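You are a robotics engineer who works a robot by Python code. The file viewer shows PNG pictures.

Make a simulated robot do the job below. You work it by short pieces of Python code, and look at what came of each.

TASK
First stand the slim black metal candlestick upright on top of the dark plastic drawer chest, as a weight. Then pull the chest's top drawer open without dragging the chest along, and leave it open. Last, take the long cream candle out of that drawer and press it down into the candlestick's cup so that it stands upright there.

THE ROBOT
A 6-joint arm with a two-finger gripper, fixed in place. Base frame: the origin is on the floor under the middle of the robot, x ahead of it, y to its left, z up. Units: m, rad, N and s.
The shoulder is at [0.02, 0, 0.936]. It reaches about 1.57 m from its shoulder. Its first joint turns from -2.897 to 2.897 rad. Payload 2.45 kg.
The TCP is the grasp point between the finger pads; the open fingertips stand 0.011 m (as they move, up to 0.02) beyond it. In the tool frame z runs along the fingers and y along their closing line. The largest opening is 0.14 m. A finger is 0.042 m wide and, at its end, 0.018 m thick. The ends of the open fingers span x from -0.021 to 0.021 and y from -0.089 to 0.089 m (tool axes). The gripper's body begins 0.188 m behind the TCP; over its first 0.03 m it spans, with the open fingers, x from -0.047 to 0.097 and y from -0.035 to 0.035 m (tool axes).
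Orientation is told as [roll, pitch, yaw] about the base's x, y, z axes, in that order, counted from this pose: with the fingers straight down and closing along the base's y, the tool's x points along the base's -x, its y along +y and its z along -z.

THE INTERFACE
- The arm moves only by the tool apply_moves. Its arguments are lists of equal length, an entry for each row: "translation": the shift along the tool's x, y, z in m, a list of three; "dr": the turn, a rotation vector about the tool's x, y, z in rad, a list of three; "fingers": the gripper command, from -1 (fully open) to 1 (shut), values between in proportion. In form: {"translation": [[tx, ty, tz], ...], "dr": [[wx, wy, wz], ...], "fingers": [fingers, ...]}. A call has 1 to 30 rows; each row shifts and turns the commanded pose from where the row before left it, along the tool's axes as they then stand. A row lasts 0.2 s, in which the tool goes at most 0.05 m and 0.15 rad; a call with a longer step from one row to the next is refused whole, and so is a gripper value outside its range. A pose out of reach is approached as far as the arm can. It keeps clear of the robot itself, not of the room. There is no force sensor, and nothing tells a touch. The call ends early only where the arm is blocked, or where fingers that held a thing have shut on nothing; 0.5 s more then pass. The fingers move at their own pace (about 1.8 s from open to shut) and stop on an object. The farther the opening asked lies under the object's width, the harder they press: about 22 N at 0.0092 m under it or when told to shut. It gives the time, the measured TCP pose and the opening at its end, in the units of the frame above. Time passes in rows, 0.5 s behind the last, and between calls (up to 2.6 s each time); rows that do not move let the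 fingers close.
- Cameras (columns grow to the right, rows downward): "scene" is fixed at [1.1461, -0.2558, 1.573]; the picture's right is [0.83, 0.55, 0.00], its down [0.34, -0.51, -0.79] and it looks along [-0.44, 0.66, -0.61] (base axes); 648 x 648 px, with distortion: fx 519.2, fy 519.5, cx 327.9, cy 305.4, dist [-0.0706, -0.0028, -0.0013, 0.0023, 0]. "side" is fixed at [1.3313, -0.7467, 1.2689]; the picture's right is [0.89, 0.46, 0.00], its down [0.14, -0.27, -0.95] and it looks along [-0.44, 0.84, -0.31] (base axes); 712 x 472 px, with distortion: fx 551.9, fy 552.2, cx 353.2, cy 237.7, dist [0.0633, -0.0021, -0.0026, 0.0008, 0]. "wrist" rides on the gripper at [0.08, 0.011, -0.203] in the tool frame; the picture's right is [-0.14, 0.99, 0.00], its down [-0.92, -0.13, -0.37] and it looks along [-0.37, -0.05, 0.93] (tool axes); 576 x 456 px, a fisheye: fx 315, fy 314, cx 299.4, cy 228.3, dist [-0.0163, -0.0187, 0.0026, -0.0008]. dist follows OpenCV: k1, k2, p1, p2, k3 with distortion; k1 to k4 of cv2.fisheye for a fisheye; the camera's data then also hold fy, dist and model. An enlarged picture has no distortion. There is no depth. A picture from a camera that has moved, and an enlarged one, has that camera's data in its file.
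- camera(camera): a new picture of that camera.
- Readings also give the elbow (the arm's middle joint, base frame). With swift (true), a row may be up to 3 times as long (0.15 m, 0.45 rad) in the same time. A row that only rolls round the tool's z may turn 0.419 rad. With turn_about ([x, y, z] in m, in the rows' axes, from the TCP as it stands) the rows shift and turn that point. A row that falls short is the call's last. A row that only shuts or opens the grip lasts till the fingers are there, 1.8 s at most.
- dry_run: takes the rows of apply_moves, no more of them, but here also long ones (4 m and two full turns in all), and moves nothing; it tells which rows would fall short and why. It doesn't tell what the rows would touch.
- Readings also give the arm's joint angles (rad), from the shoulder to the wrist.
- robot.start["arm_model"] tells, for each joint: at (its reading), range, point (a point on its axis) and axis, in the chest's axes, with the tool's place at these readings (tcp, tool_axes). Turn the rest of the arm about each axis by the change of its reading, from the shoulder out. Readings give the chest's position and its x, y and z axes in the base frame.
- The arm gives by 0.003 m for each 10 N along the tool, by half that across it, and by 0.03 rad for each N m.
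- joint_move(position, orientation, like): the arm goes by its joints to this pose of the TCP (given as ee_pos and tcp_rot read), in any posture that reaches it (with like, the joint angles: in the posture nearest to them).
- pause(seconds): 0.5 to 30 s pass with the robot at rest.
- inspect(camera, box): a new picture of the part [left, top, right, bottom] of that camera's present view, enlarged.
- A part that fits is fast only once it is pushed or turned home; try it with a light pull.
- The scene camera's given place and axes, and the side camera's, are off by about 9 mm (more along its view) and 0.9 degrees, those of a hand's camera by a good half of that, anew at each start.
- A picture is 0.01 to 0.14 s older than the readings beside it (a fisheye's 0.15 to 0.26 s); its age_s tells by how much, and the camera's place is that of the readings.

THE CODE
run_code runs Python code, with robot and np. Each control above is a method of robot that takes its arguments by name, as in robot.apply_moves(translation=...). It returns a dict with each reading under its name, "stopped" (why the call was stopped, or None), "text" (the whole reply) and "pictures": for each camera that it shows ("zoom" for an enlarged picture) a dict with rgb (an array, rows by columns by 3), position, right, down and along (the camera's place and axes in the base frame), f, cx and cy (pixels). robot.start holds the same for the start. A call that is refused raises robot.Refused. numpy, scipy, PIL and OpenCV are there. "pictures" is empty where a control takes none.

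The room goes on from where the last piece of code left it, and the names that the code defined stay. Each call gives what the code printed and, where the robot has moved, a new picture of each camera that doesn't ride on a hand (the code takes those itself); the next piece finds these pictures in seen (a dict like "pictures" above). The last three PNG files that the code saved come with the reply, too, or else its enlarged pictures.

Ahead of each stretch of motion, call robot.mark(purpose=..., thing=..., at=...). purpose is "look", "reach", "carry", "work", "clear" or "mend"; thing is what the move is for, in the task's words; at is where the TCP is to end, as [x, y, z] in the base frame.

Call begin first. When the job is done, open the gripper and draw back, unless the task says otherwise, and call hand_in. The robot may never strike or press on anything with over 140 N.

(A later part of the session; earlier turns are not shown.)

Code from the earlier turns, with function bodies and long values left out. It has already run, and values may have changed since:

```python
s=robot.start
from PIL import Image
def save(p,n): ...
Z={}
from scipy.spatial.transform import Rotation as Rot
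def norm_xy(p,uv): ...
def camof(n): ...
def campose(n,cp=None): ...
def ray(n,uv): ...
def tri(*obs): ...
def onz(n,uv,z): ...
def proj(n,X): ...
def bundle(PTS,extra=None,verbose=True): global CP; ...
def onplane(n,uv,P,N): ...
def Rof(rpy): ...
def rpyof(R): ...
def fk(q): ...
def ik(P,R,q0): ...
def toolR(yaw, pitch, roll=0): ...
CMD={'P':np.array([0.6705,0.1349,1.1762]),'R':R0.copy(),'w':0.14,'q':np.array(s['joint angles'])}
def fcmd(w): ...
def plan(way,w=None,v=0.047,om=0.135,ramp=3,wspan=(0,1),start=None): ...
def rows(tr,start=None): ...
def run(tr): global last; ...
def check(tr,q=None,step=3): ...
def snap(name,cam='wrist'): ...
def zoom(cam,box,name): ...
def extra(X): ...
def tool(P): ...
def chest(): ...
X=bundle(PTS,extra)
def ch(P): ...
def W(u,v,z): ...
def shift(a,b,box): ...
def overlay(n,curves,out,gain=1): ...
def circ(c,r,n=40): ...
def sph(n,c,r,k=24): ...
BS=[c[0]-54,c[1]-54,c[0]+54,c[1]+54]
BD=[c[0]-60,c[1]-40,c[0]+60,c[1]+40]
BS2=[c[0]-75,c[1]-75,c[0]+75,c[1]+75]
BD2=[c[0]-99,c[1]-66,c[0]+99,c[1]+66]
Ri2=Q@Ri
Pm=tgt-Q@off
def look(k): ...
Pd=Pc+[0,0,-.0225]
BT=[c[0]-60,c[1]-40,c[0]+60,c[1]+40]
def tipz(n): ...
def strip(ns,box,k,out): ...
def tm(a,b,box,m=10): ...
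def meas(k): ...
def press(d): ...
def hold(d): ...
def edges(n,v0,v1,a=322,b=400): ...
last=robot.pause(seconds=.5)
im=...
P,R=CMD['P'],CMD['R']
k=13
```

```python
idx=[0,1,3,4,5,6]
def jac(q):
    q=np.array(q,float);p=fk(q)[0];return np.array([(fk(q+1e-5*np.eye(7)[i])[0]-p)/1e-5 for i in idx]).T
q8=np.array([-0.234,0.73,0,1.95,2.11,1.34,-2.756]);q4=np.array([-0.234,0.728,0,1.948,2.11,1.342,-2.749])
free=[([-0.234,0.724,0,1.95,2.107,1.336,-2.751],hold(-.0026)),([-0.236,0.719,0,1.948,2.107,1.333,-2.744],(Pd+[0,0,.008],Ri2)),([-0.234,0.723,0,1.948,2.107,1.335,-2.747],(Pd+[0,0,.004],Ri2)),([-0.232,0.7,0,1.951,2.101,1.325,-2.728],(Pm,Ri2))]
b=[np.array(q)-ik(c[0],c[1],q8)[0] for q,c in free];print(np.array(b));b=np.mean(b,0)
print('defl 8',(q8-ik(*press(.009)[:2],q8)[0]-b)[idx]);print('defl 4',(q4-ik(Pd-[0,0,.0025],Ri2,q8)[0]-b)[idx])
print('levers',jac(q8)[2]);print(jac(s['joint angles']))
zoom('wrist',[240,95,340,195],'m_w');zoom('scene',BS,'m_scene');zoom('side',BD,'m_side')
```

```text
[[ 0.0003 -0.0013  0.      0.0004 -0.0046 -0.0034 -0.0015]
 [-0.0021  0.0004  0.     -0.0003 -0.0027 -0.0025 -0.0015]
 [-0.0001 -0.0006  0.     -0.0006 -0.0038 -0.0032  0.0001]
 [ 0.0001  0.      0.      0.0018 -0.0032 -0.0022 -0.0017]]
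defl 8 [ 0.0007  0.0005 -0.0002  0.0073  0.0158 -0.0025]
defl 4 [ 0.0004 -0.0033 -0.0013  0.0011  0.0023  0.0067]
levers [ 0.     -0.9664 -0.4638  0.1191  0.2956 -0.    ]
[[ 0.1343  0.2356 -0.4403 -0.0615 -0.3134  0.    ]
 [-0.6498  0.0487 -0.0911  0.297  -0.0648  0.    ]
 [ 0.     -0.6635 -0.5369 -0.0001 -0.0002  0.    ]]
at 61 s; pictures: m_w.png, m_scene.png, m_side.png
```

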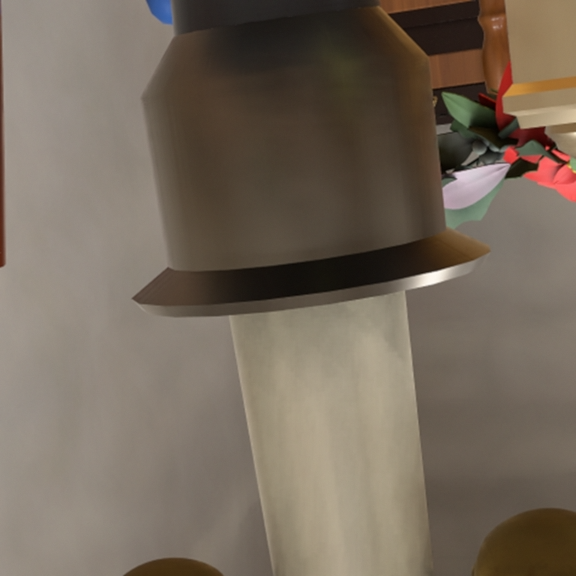

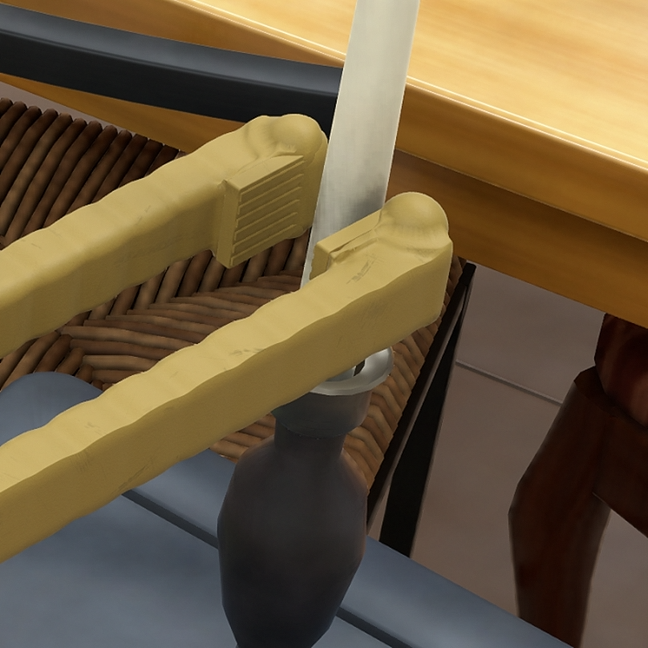

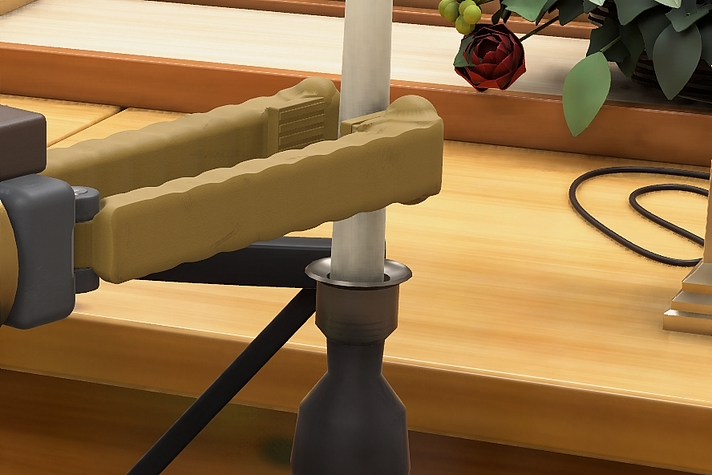

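```python
Pa=CMD['P']+.012*np.array([.342,.9397,0])
robot.mark(purpose='mend',thing='long cream candle',at=(Pa-[0,0,.005]).tolist())
fo=np.array([.077,0,-.0045]);F0=Pa+Ri2@fo+[0,.0009,0]
def pz(d,t=1.,w=0.):
    R=Ri2@Rot.from_rotvec([0,0,.015*t]).as_matrix();P=F0-R@fo-[0,0,d]
    return (P,R@Rot.from_rotvec([0,2.4*max(d,0),0]).as_matrix(),w)
run(plan([(Pa,Ri2)],v=.008,ramp=1)+[(Pa,Ri2,.02),(Pa,Ri2,0.)]+[pz(-.004,0),pz(-.012,.2),pz(-.022,.6),pz(-.031),pz(-.035),pz(-.033),pz(-.027),pz(-.021),pz(-.015),pz(-.009),pz(-.004),pz(-.001),pz(.001),pz(.003),pz(.0045),pz(.0045),pz(.0045),pz(.0045),pz(.0045)])
def meas2(k):
    zoom('wrist',[240,95,340,195],f'm_w{k}');zoom('side',BD,f'k{k}b_side');zoom('side',BT,f't{k}_side')
    print(k,'rim',tm('k2b_side',f'k{k}b_side',(392,260,416,290),20),'tip',tm('t3_side',f't{k}_side',(340,198,380,250),30),'foot',edges(f'k{k}b_side',273,278))
meas2(14)
print('defl',(np.array(last['joint angles'])-ik(CMD['P'],CMD['R'],q8)[0]-b)[idx])
```

```text
t 66.8 pos [0.9047, 0.4973, 0.9636] err [0.001  0.0011 0.0035] rot err [ 0.0063 -0.0027  0.001 ] w 0.017 q [-0.246, 0.733, 0.0, 1.93, 2.117, 1.326, -2.728] None
14 rim (array([0.5  , 0.125]), 0.992) tip (array([9.  , 0.25]), 0.988) foot 365.49
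defl [ 0.0015  0.0007 -0.0035  0.0032  0.0089  0.0017]
at 67 s; pictures: scene, side, m_w14.png, k14b_side.png, t14_side.png
```

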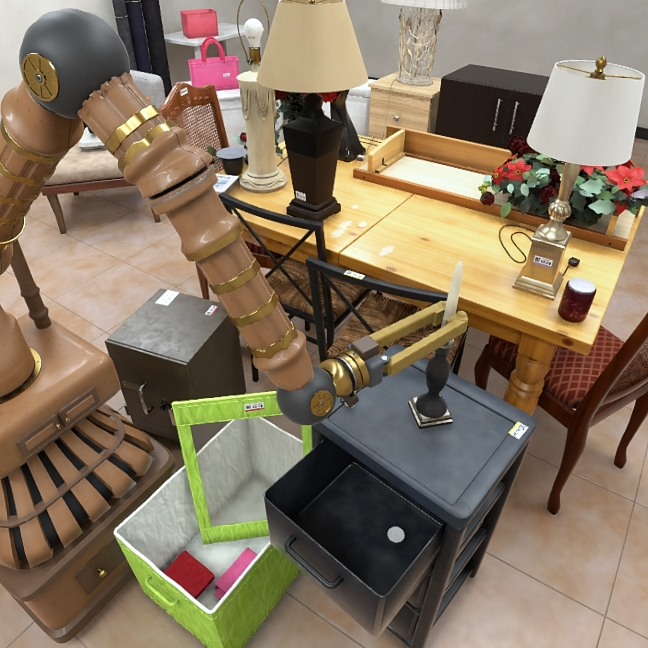

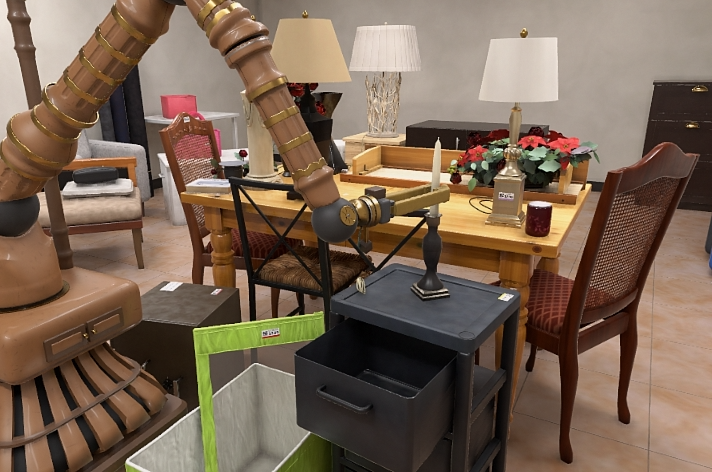

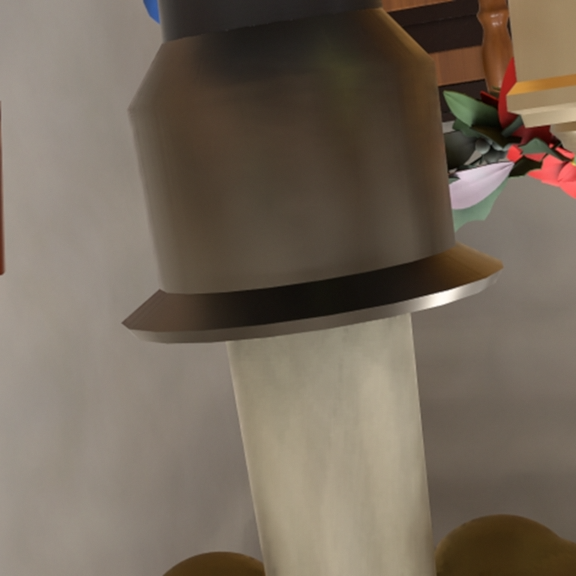

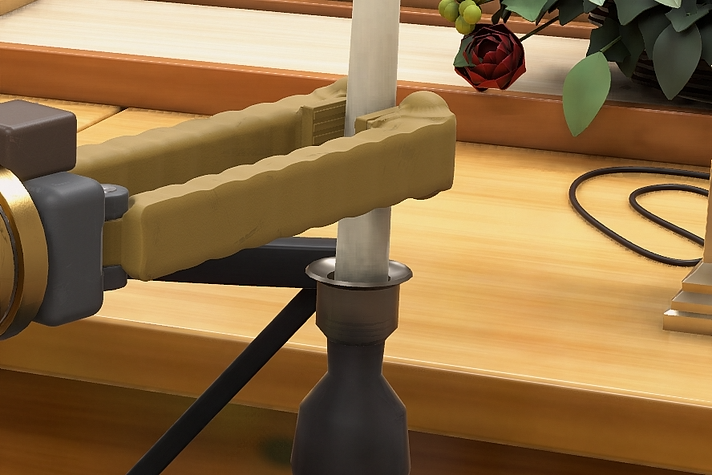

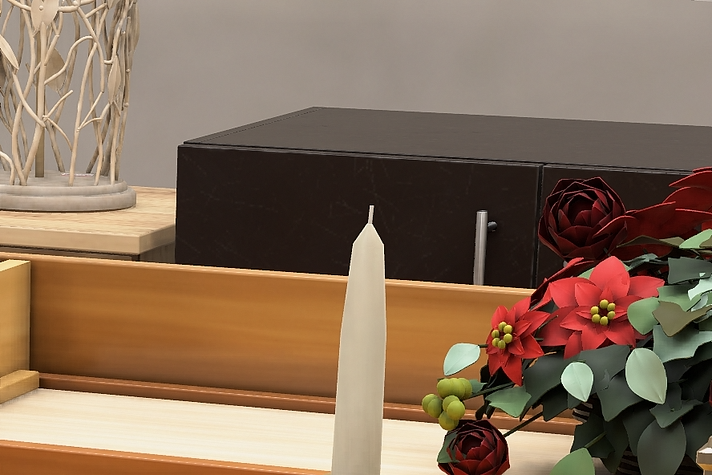

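```python
robot.mark(purpose='clear',thing='long cream candle',at=CMD['P'].tolist())
run([pz(.003),pz(.002,w=.012),pz(.002,w=.021),pz(.002,w=.032),pz(.002,w=.032),pz(.002,w=.032)])
meas2(15)
strip(['k13b_side','k14b_side','k15b_side'],(300,235,420,315),3,'o1.png')
```

```text
t 69.1 pos [0.9039, 0.4975, 0.9617] err [ 0.0002  0.0013 -0.0009] rot err [0.0013 0.001  0.0031] w 0.0317 q [-0.246, 0.735, 0.0, 1.93, 2.117, 1.328, -2.726] None
15 rim (array([0., 0.]), 0.987) tip (array([ 4.25 , -0.375]), 0.994) foot 365.18
at 69 s; pictures: scene, side, k15b_side.png, t15_side.png, o1.png
```

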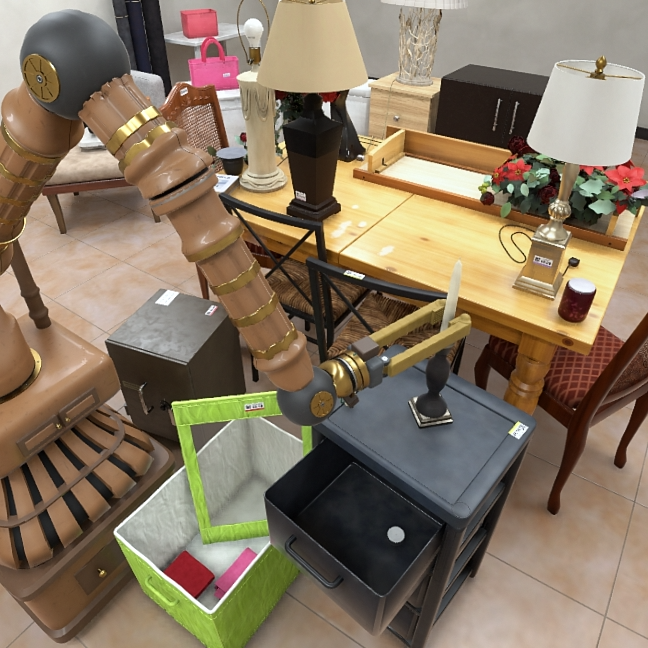

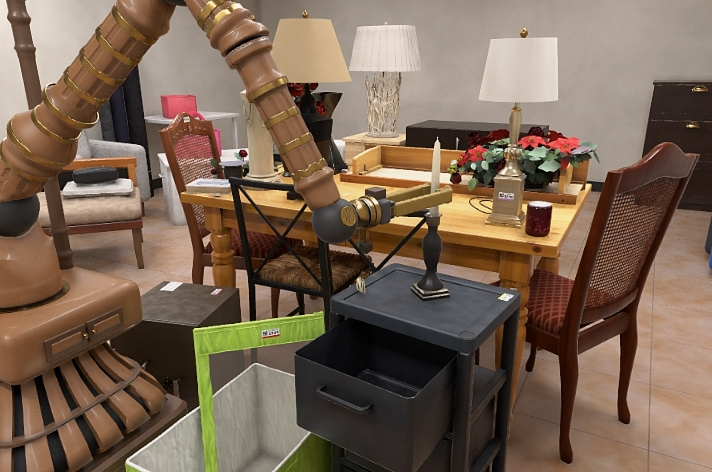

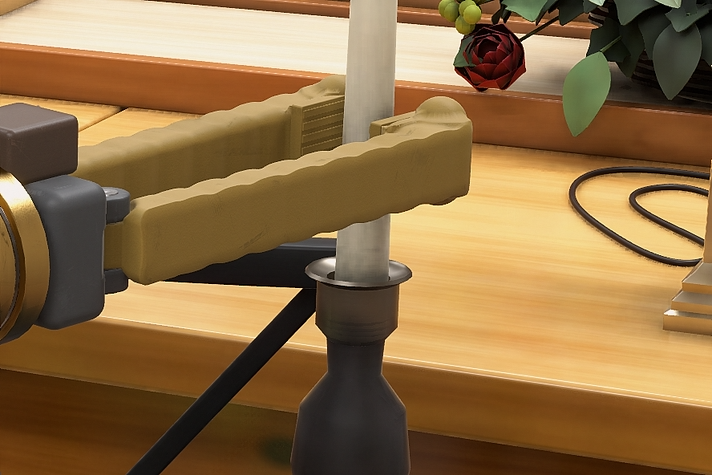

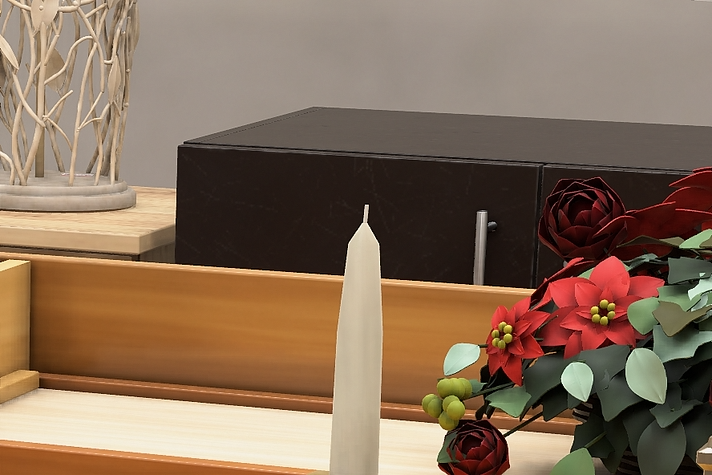

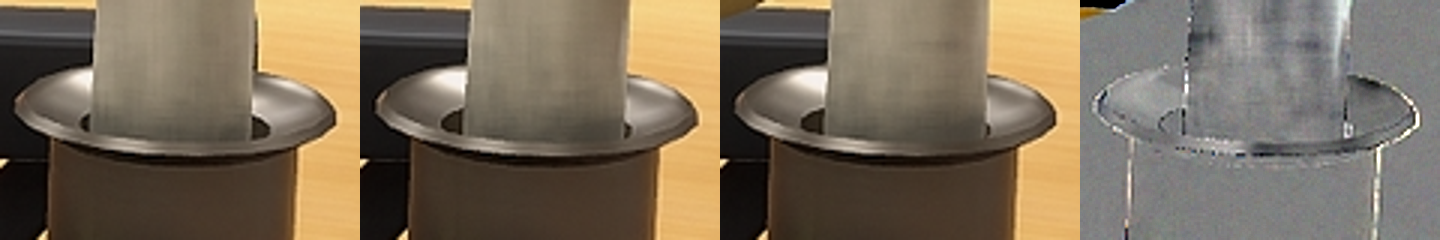

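```python
def sub(g,i): return i+.5*(g[i-1]-g[i+1])/(g[i-1]-2*g[i]+g[i+1])
def edge(n,v,lo,hi,h=1):
    im=Z[n]['rgb'].astype(float)[v-h:v+h+1].mean(0);g=np.linalg.norm(np.gradient(im,axis=0),axis=1);return sub(g,lo+np.argmax(g[lo:hi]))
for k in (3,4,8,9,13,14,15): print(k,[round(edge(f'k{k}b_side',v,326,342),2) for v in (246,252)],round(edge(f'k{k}b_side',300,310,322),2),round(edge(f'k{k}b_side',300,392,405),2))
zoom('scene',BS,'m_scene');save(Z['m_w15'],'m_w15.png')
Image.fromarray(Z['k15b_side']['rgb']).crop((298,235,418,335)).resize((840,700),Image.BICUBIC).save('o1.png')
```

```text
3 [np.float64(333.06), np.float64(332.99)] 315.27 398.03
4 [np.float64(333.0), np.float64(332.85)] 315.27 398.08
8 [np.float64(332.09), np.float64(331.72)] 315.19 397.98
9 [np.float64(329.85), np.float64(329.55)] 315.23 398.0
13 [np.float64(330.93), np.float64(330.69)] 315.27 398.03
14 [np.float64(335.79), np.float64(335.31)] 315.83 398.68
15 [np.float64(335.76), np.float64(335.33)] 315.26 398.13
at 69 s; pictures: m_scene.png, m_w15.png, o1.png
```

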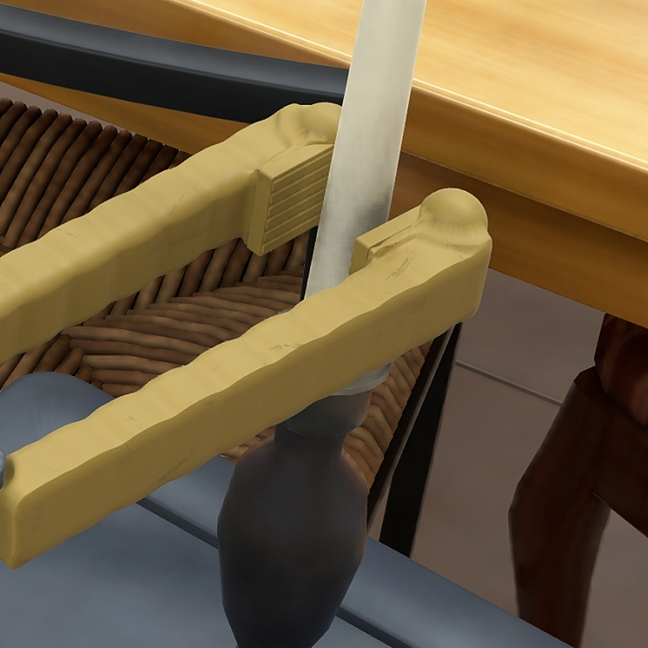

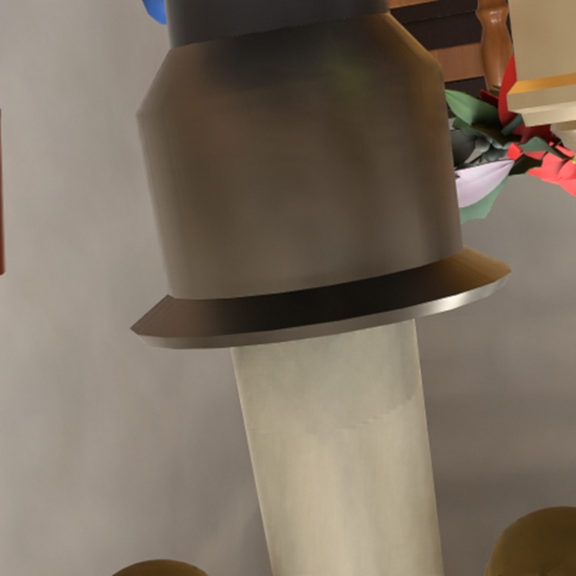

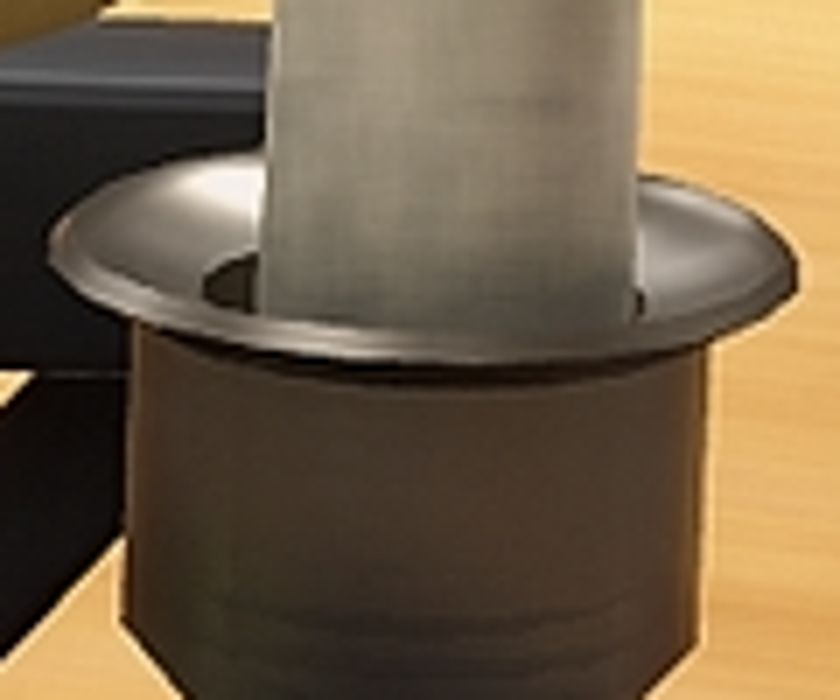

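```python
Pb,Rb=CMD['P'].copy(),CMD['R'].copy();cor=np.array([-.0009,-.0014,0])
def py(d,w=0.): return (Pb+cor-[0,0,d],Rb@Rot.from_rotvec([0,2.6*max(d,0),0]).as_matrix(),w)
robot.mark(purpose='mend',thing='long cream candle',at=py(.009)[0].tolist())
run([(Pb,Rb,.02),(Pb,Rb,0.),(Pb+[0,0,.004],Rb,0.)]+[py(d) for d in (-.012,-.022,-.029,-.031,-.028,-.022,-.016,-.010,-.005,-.003,-.003)])
meas2(16);print(edge('k16b_side',252,326,342)-332.0)
Image.fromarray(Z['k16b_side']['rgb']).crop((298,235,418,335)).resize((840,700),Image.BICUBIC).save('o1.png');save(Z['m_w16'],'m_w16.png')
```

```text
t 73.3 pos [0.9023, 0.4944, 0.9641] err [-0.0005 -0.0004 -0.0015] rot err [0.0041 0.0021 0.0041] w 0.017 q [-0.244, 0.73, 0.0, 1.934, 2.115, 1.328, -2.724] None
16 rim (array([0., 0.]), 0.998) tip (array([ 5.875, -7.75 ]), 0.987) foot 356.45
-1.2811329397215445
at 73 s; pictures: scene, side, t16_side.png, o1.png, m_w16.png
```

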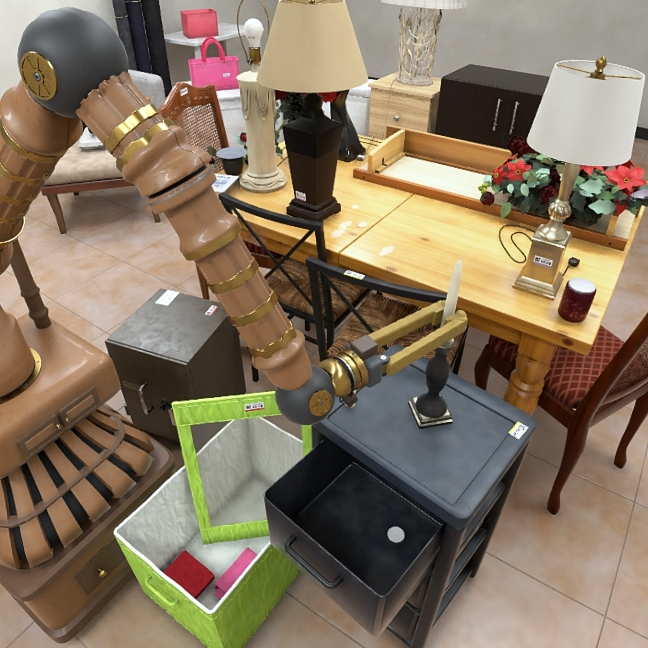

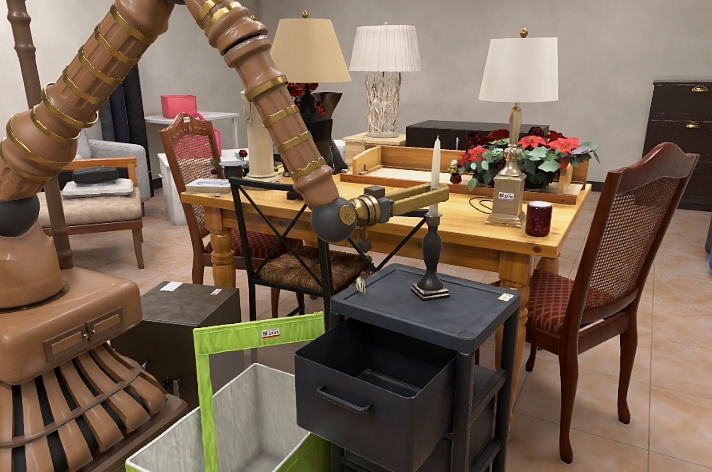

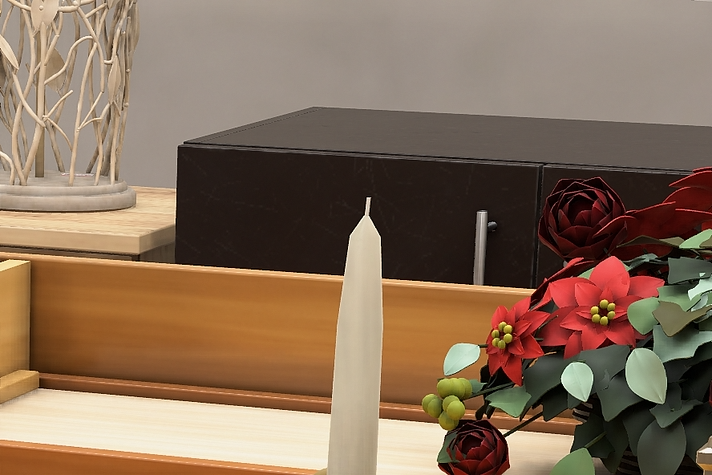

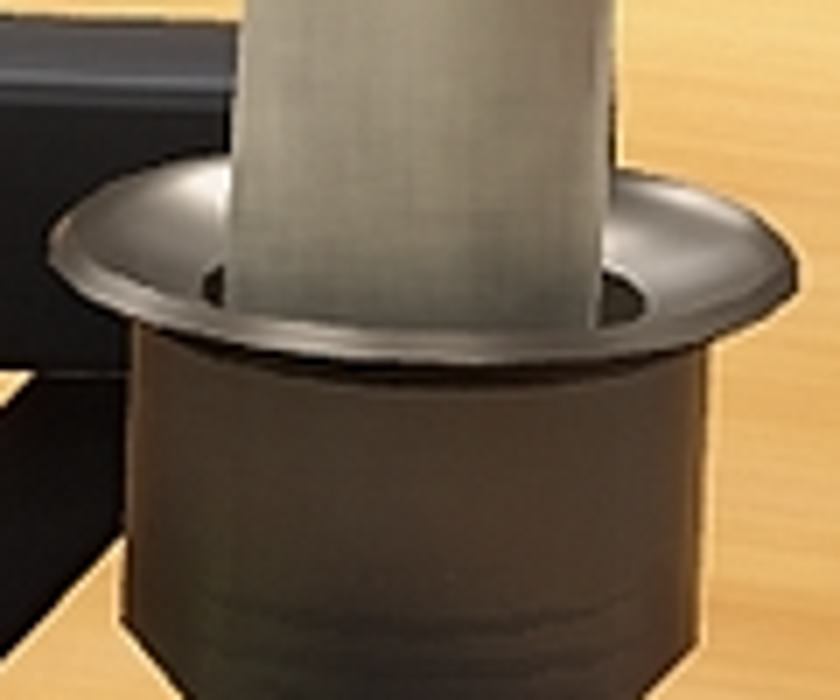

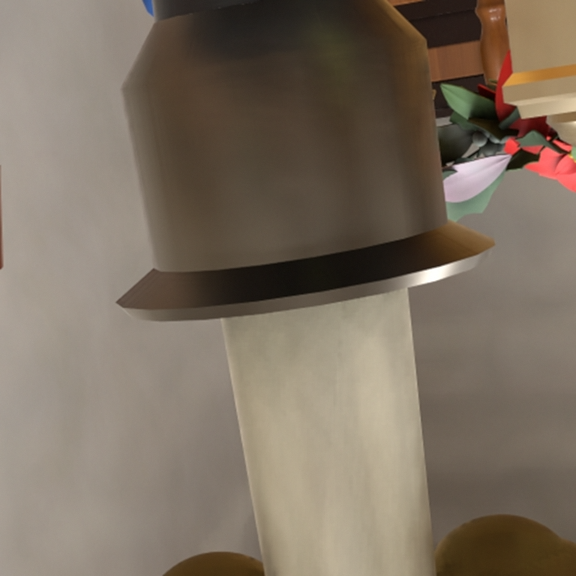

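```python
cor=cor+[.0006,.0003,0]
robot.mark(purpose='work',thing='long cream candle',at=py(.008)[0].tolist())
run([py(d) for d in (-.0015,0,.002,.004,.006,.008,.008,.008,.008,.008)])
meas2(17);print(edge('k17b_side',252,326,342)-332.0)
print('defl',(np.array(last['joint angles'])-ik(CMD['P'],CMD['R'],q8)[0]-b)[idx])
Image.fromarray(Z['k17b_side']['rgb']).crop((298,235,418,335)).resize((840,700),Image.BICUBIC).save('o1.png');save(Z['m_w17'],'m_w17.png')
```

```text
t 75.4 pos [0.9041, 0.4962, 0.9601] err [0.0007 0.0011 0.0055] rot err [ 0.0041 -0.0046  0.004 ] w 0.017 q [-0.246, 0.73, 0.0, 1.93, 2.107, 1.311, -2.723] None
17 rim (array([0.375, 0.125]), 0.992) tip (array([7.875, 0.5  ]), 0.987) foot 358.25
0.9090202265053335
defl [ 0.0002 -0.0028 -0.0046  0.0002  0.0061  0.0063]
at 75 s; pictures: scene, side, t17_side.png, o1.png, m_w17.png
```

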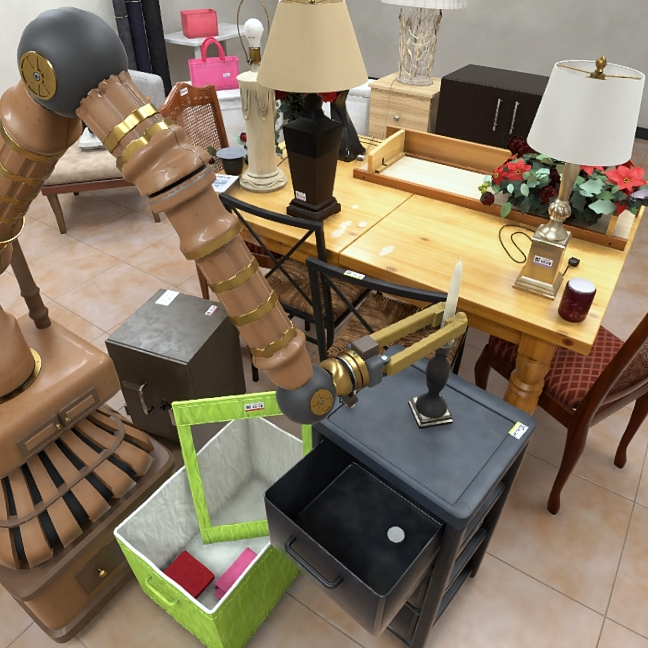

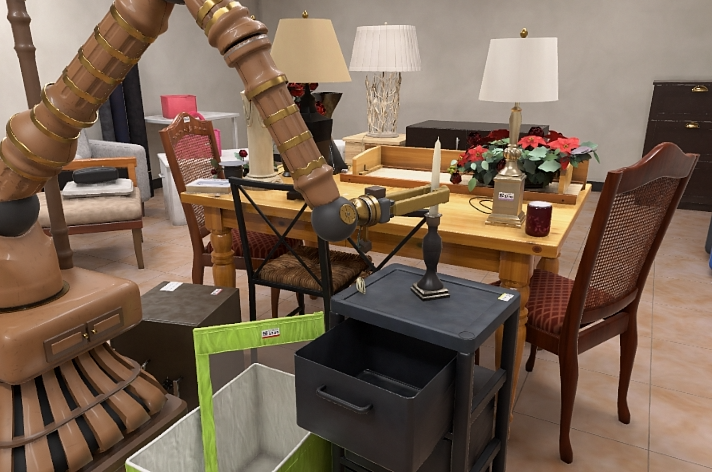

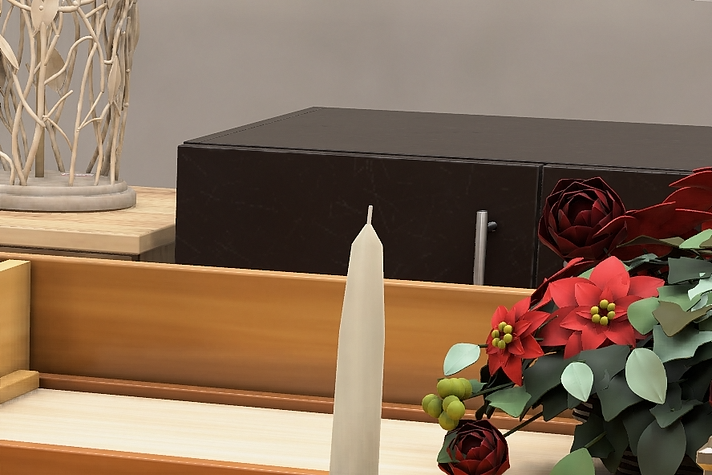

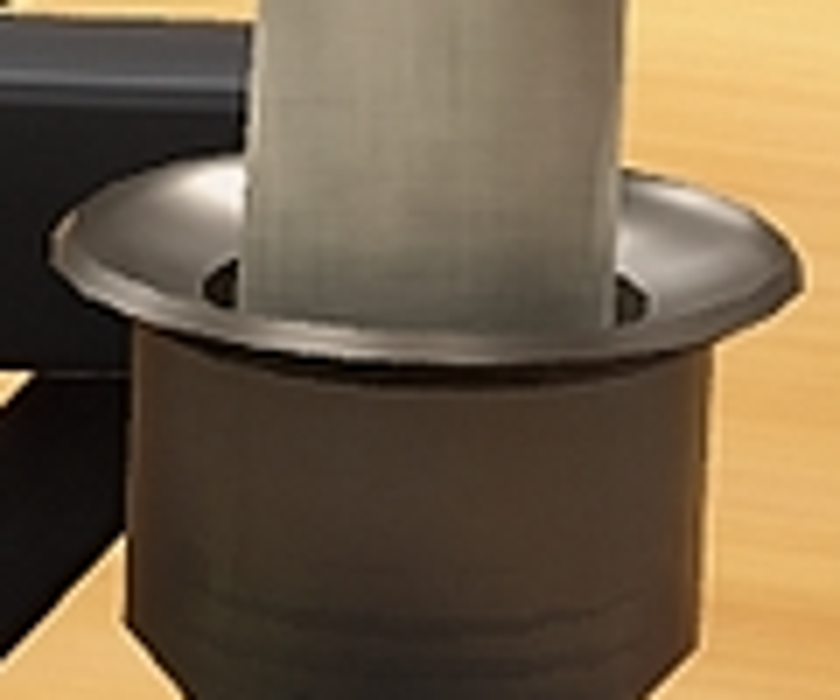

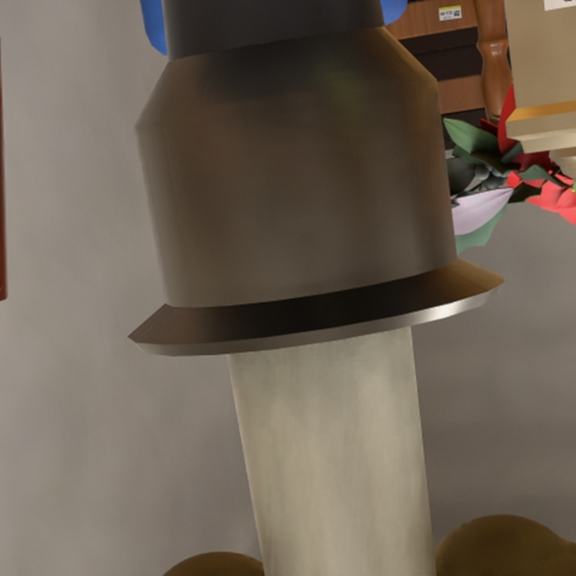

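```python
Rr=Rb@Rot.from_rotvec([0,.016,0]).as_matrix();Pr=py(.002)[0]+[.0003,.0008,0]
robot.mark(purpose='clear',thing='long cream candle',at=Pr.tolist())
run([(Pr-[0,0,.003],Rb@Rot.from_rotvec([0,.018,0]).as_matrix(),0.),(Pr,Rr,.01),(Pr,Rr,.022),(Pr,Rr,.045)])
meas2(18);print(edge('k18b_side',252,326,342)-332.0)
Image.fromarray(Z['k18b_side']['rgb']).crop((298,235,418,335)).resize((840,700),Image.BICUBIC).save('o1.png');save(Z['m_w18'],'m_w18.png')
```

```text
t 77.3 pos [0.9046, 0.4952, 0.9596] err [ 0.0009 -0.0007 -0.001 ] rot err [-0.0018  0.0006 -0.003 ] w 0.0449 q [-0.248, 0.728, 0.0, 1.934, 2.115, 1.306, -2.724] None
18 rim (array([0.125, 0.   ]), 0.947) tip (array([1., 0.]), 0.996) foot 358.12
0.19358528182868895
at 77 s; pictures: scene, side, t18_side.png, o1.png, m_w18.png
```

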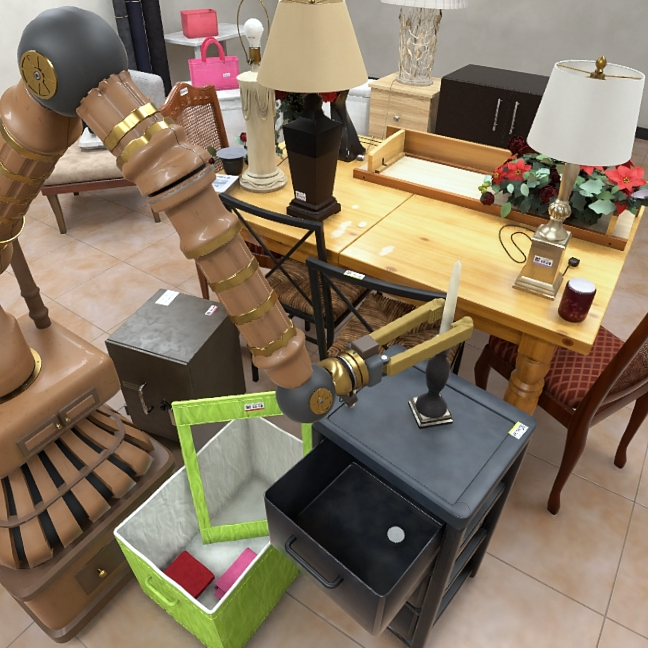

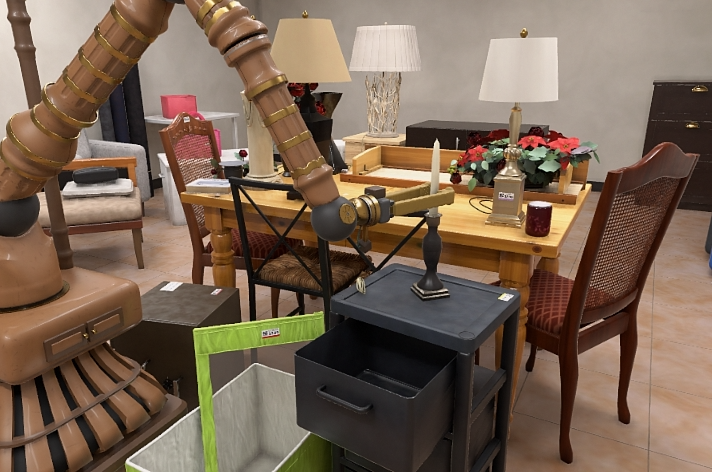

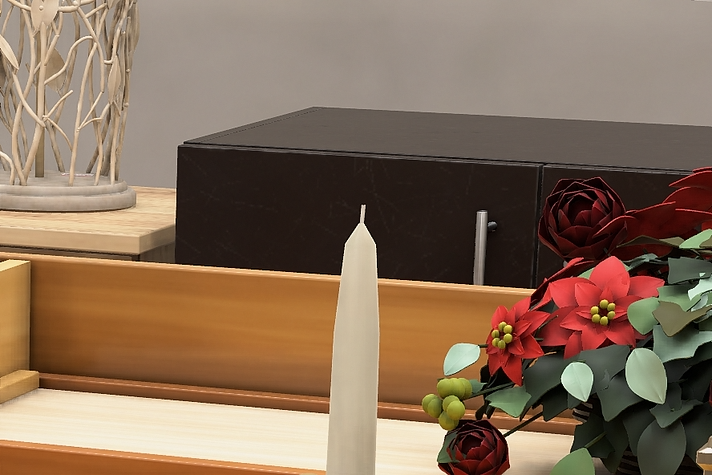

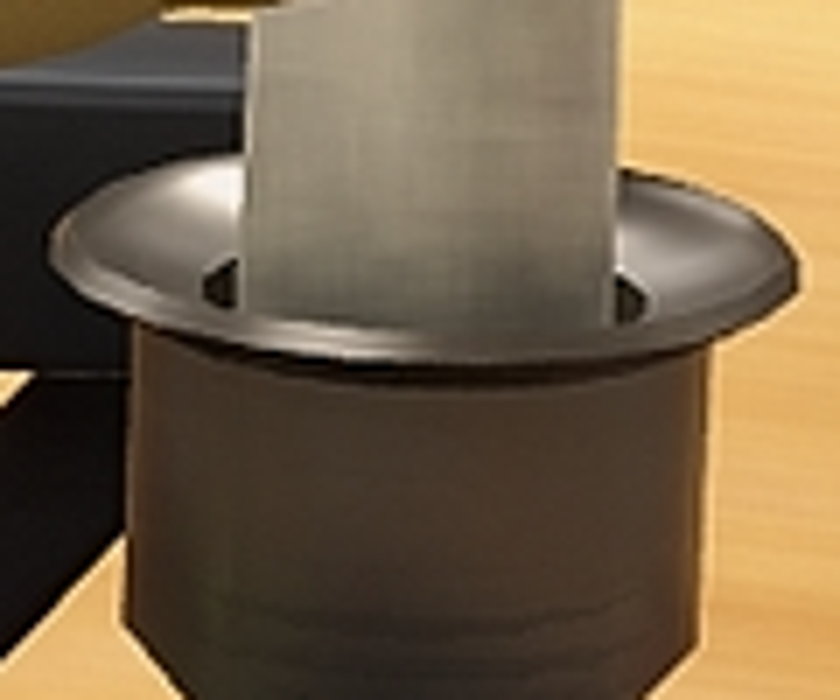

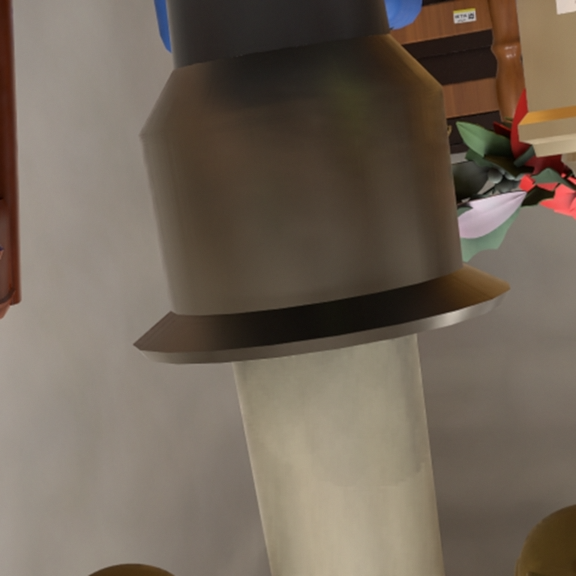

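```python
Pe=CMD['P']-.14*CMD['R'][:,2]+[0,0,.02]
robot.mark(purpose='clear',thing='long cream candle',at=Pe.tolist())
run(plan([(Pe,CMD['R'])],w=.14,v=.035,ramp=2))
zoom('side',BT,'t19_side');print('tip',tm('t18_side','t19_side',(340,198,385,250)))
zoom('scene',BS2,'e_scene');zoom('side',BD2,'e_side')
zoom('scene',[290,310,560,580],'e2_scene');print('chest shift px',tm('h1_scene','e2_scene',(505,255,570,310)),tm('h1_scene','e2_scene',(50,150,170,260)))
print('chest corners',onz('e2_scene',(76,239),.7037)-X['FL'],onz('e2_scene',(403,469),.7037)-X['FR'])
```

```text
t 79.0 pos [0.8539, 0.364, 0.9814] err [-0.002  -0.0003  0.0008] rot err [-0.0024  0.0007  0.001 ] w 0.1168 q [-0.087, 0.648, 0.0, 2.075, 1.97, 1.396, -2.747] None
tip (array([0.125, 0.   ]), 0.996)
chest shift px (array([0., 0.]), 1.0) (array([ 0.  , -0.25]), 0.335)
chest corners [-0.0002  0.0007 -0.    ] [ 0.0001 -0.0006  0.0001]
at 79 s; pictures: scene, side, e_scene.png, e_side.png, e2_scene.png
```

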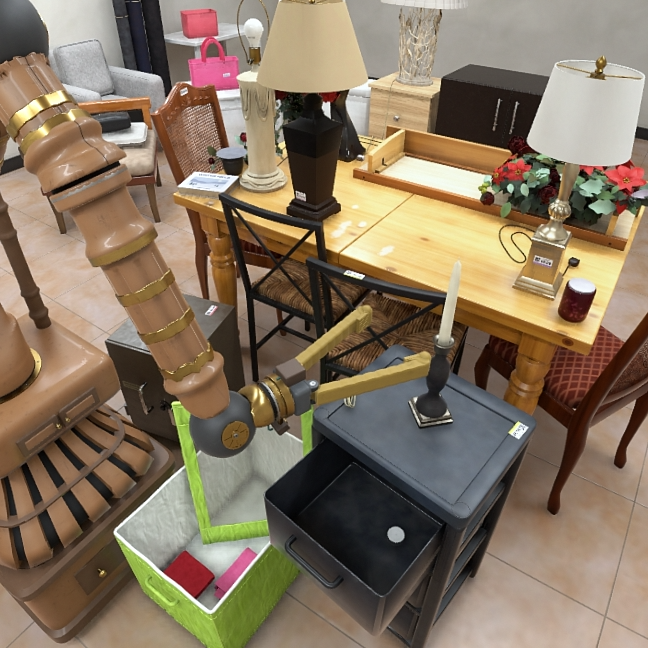

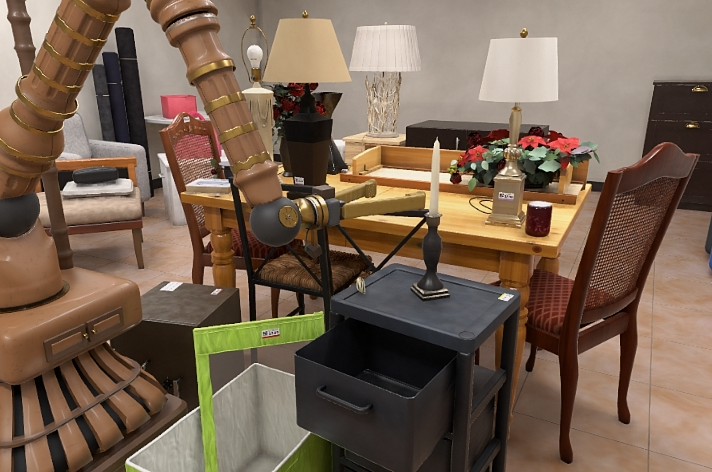

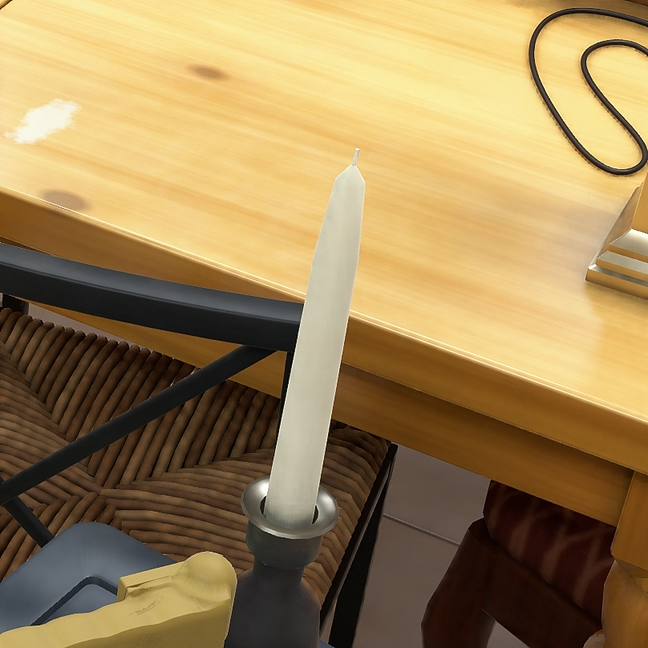

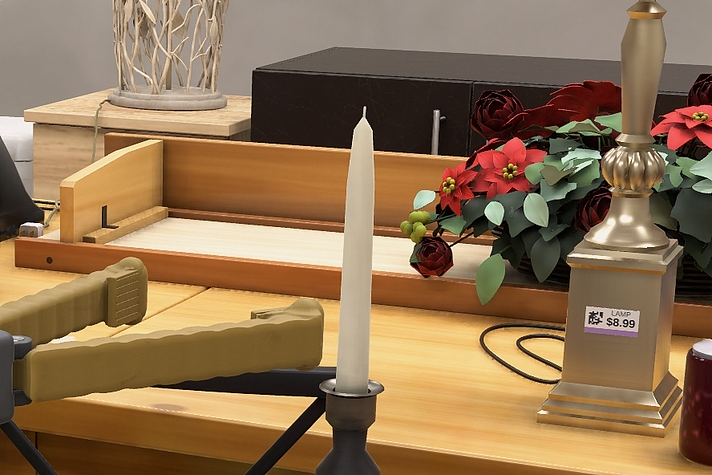

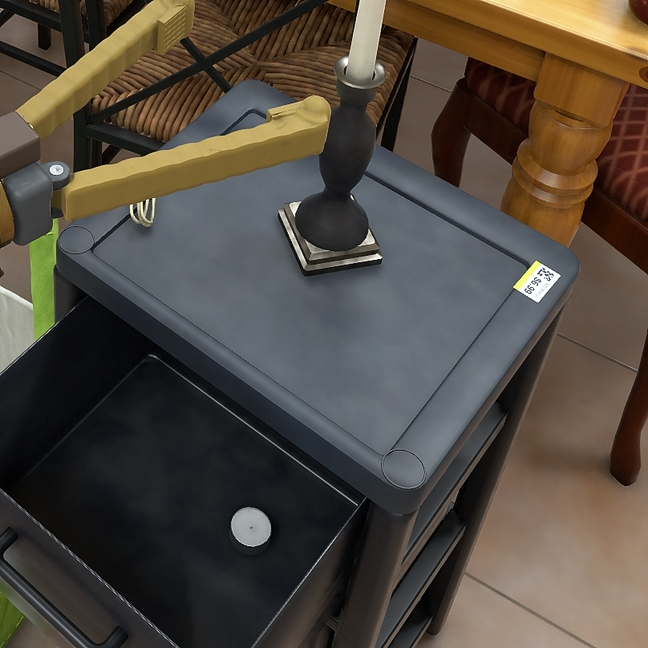

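Request:
hand_in()

```text
Handed in.
```

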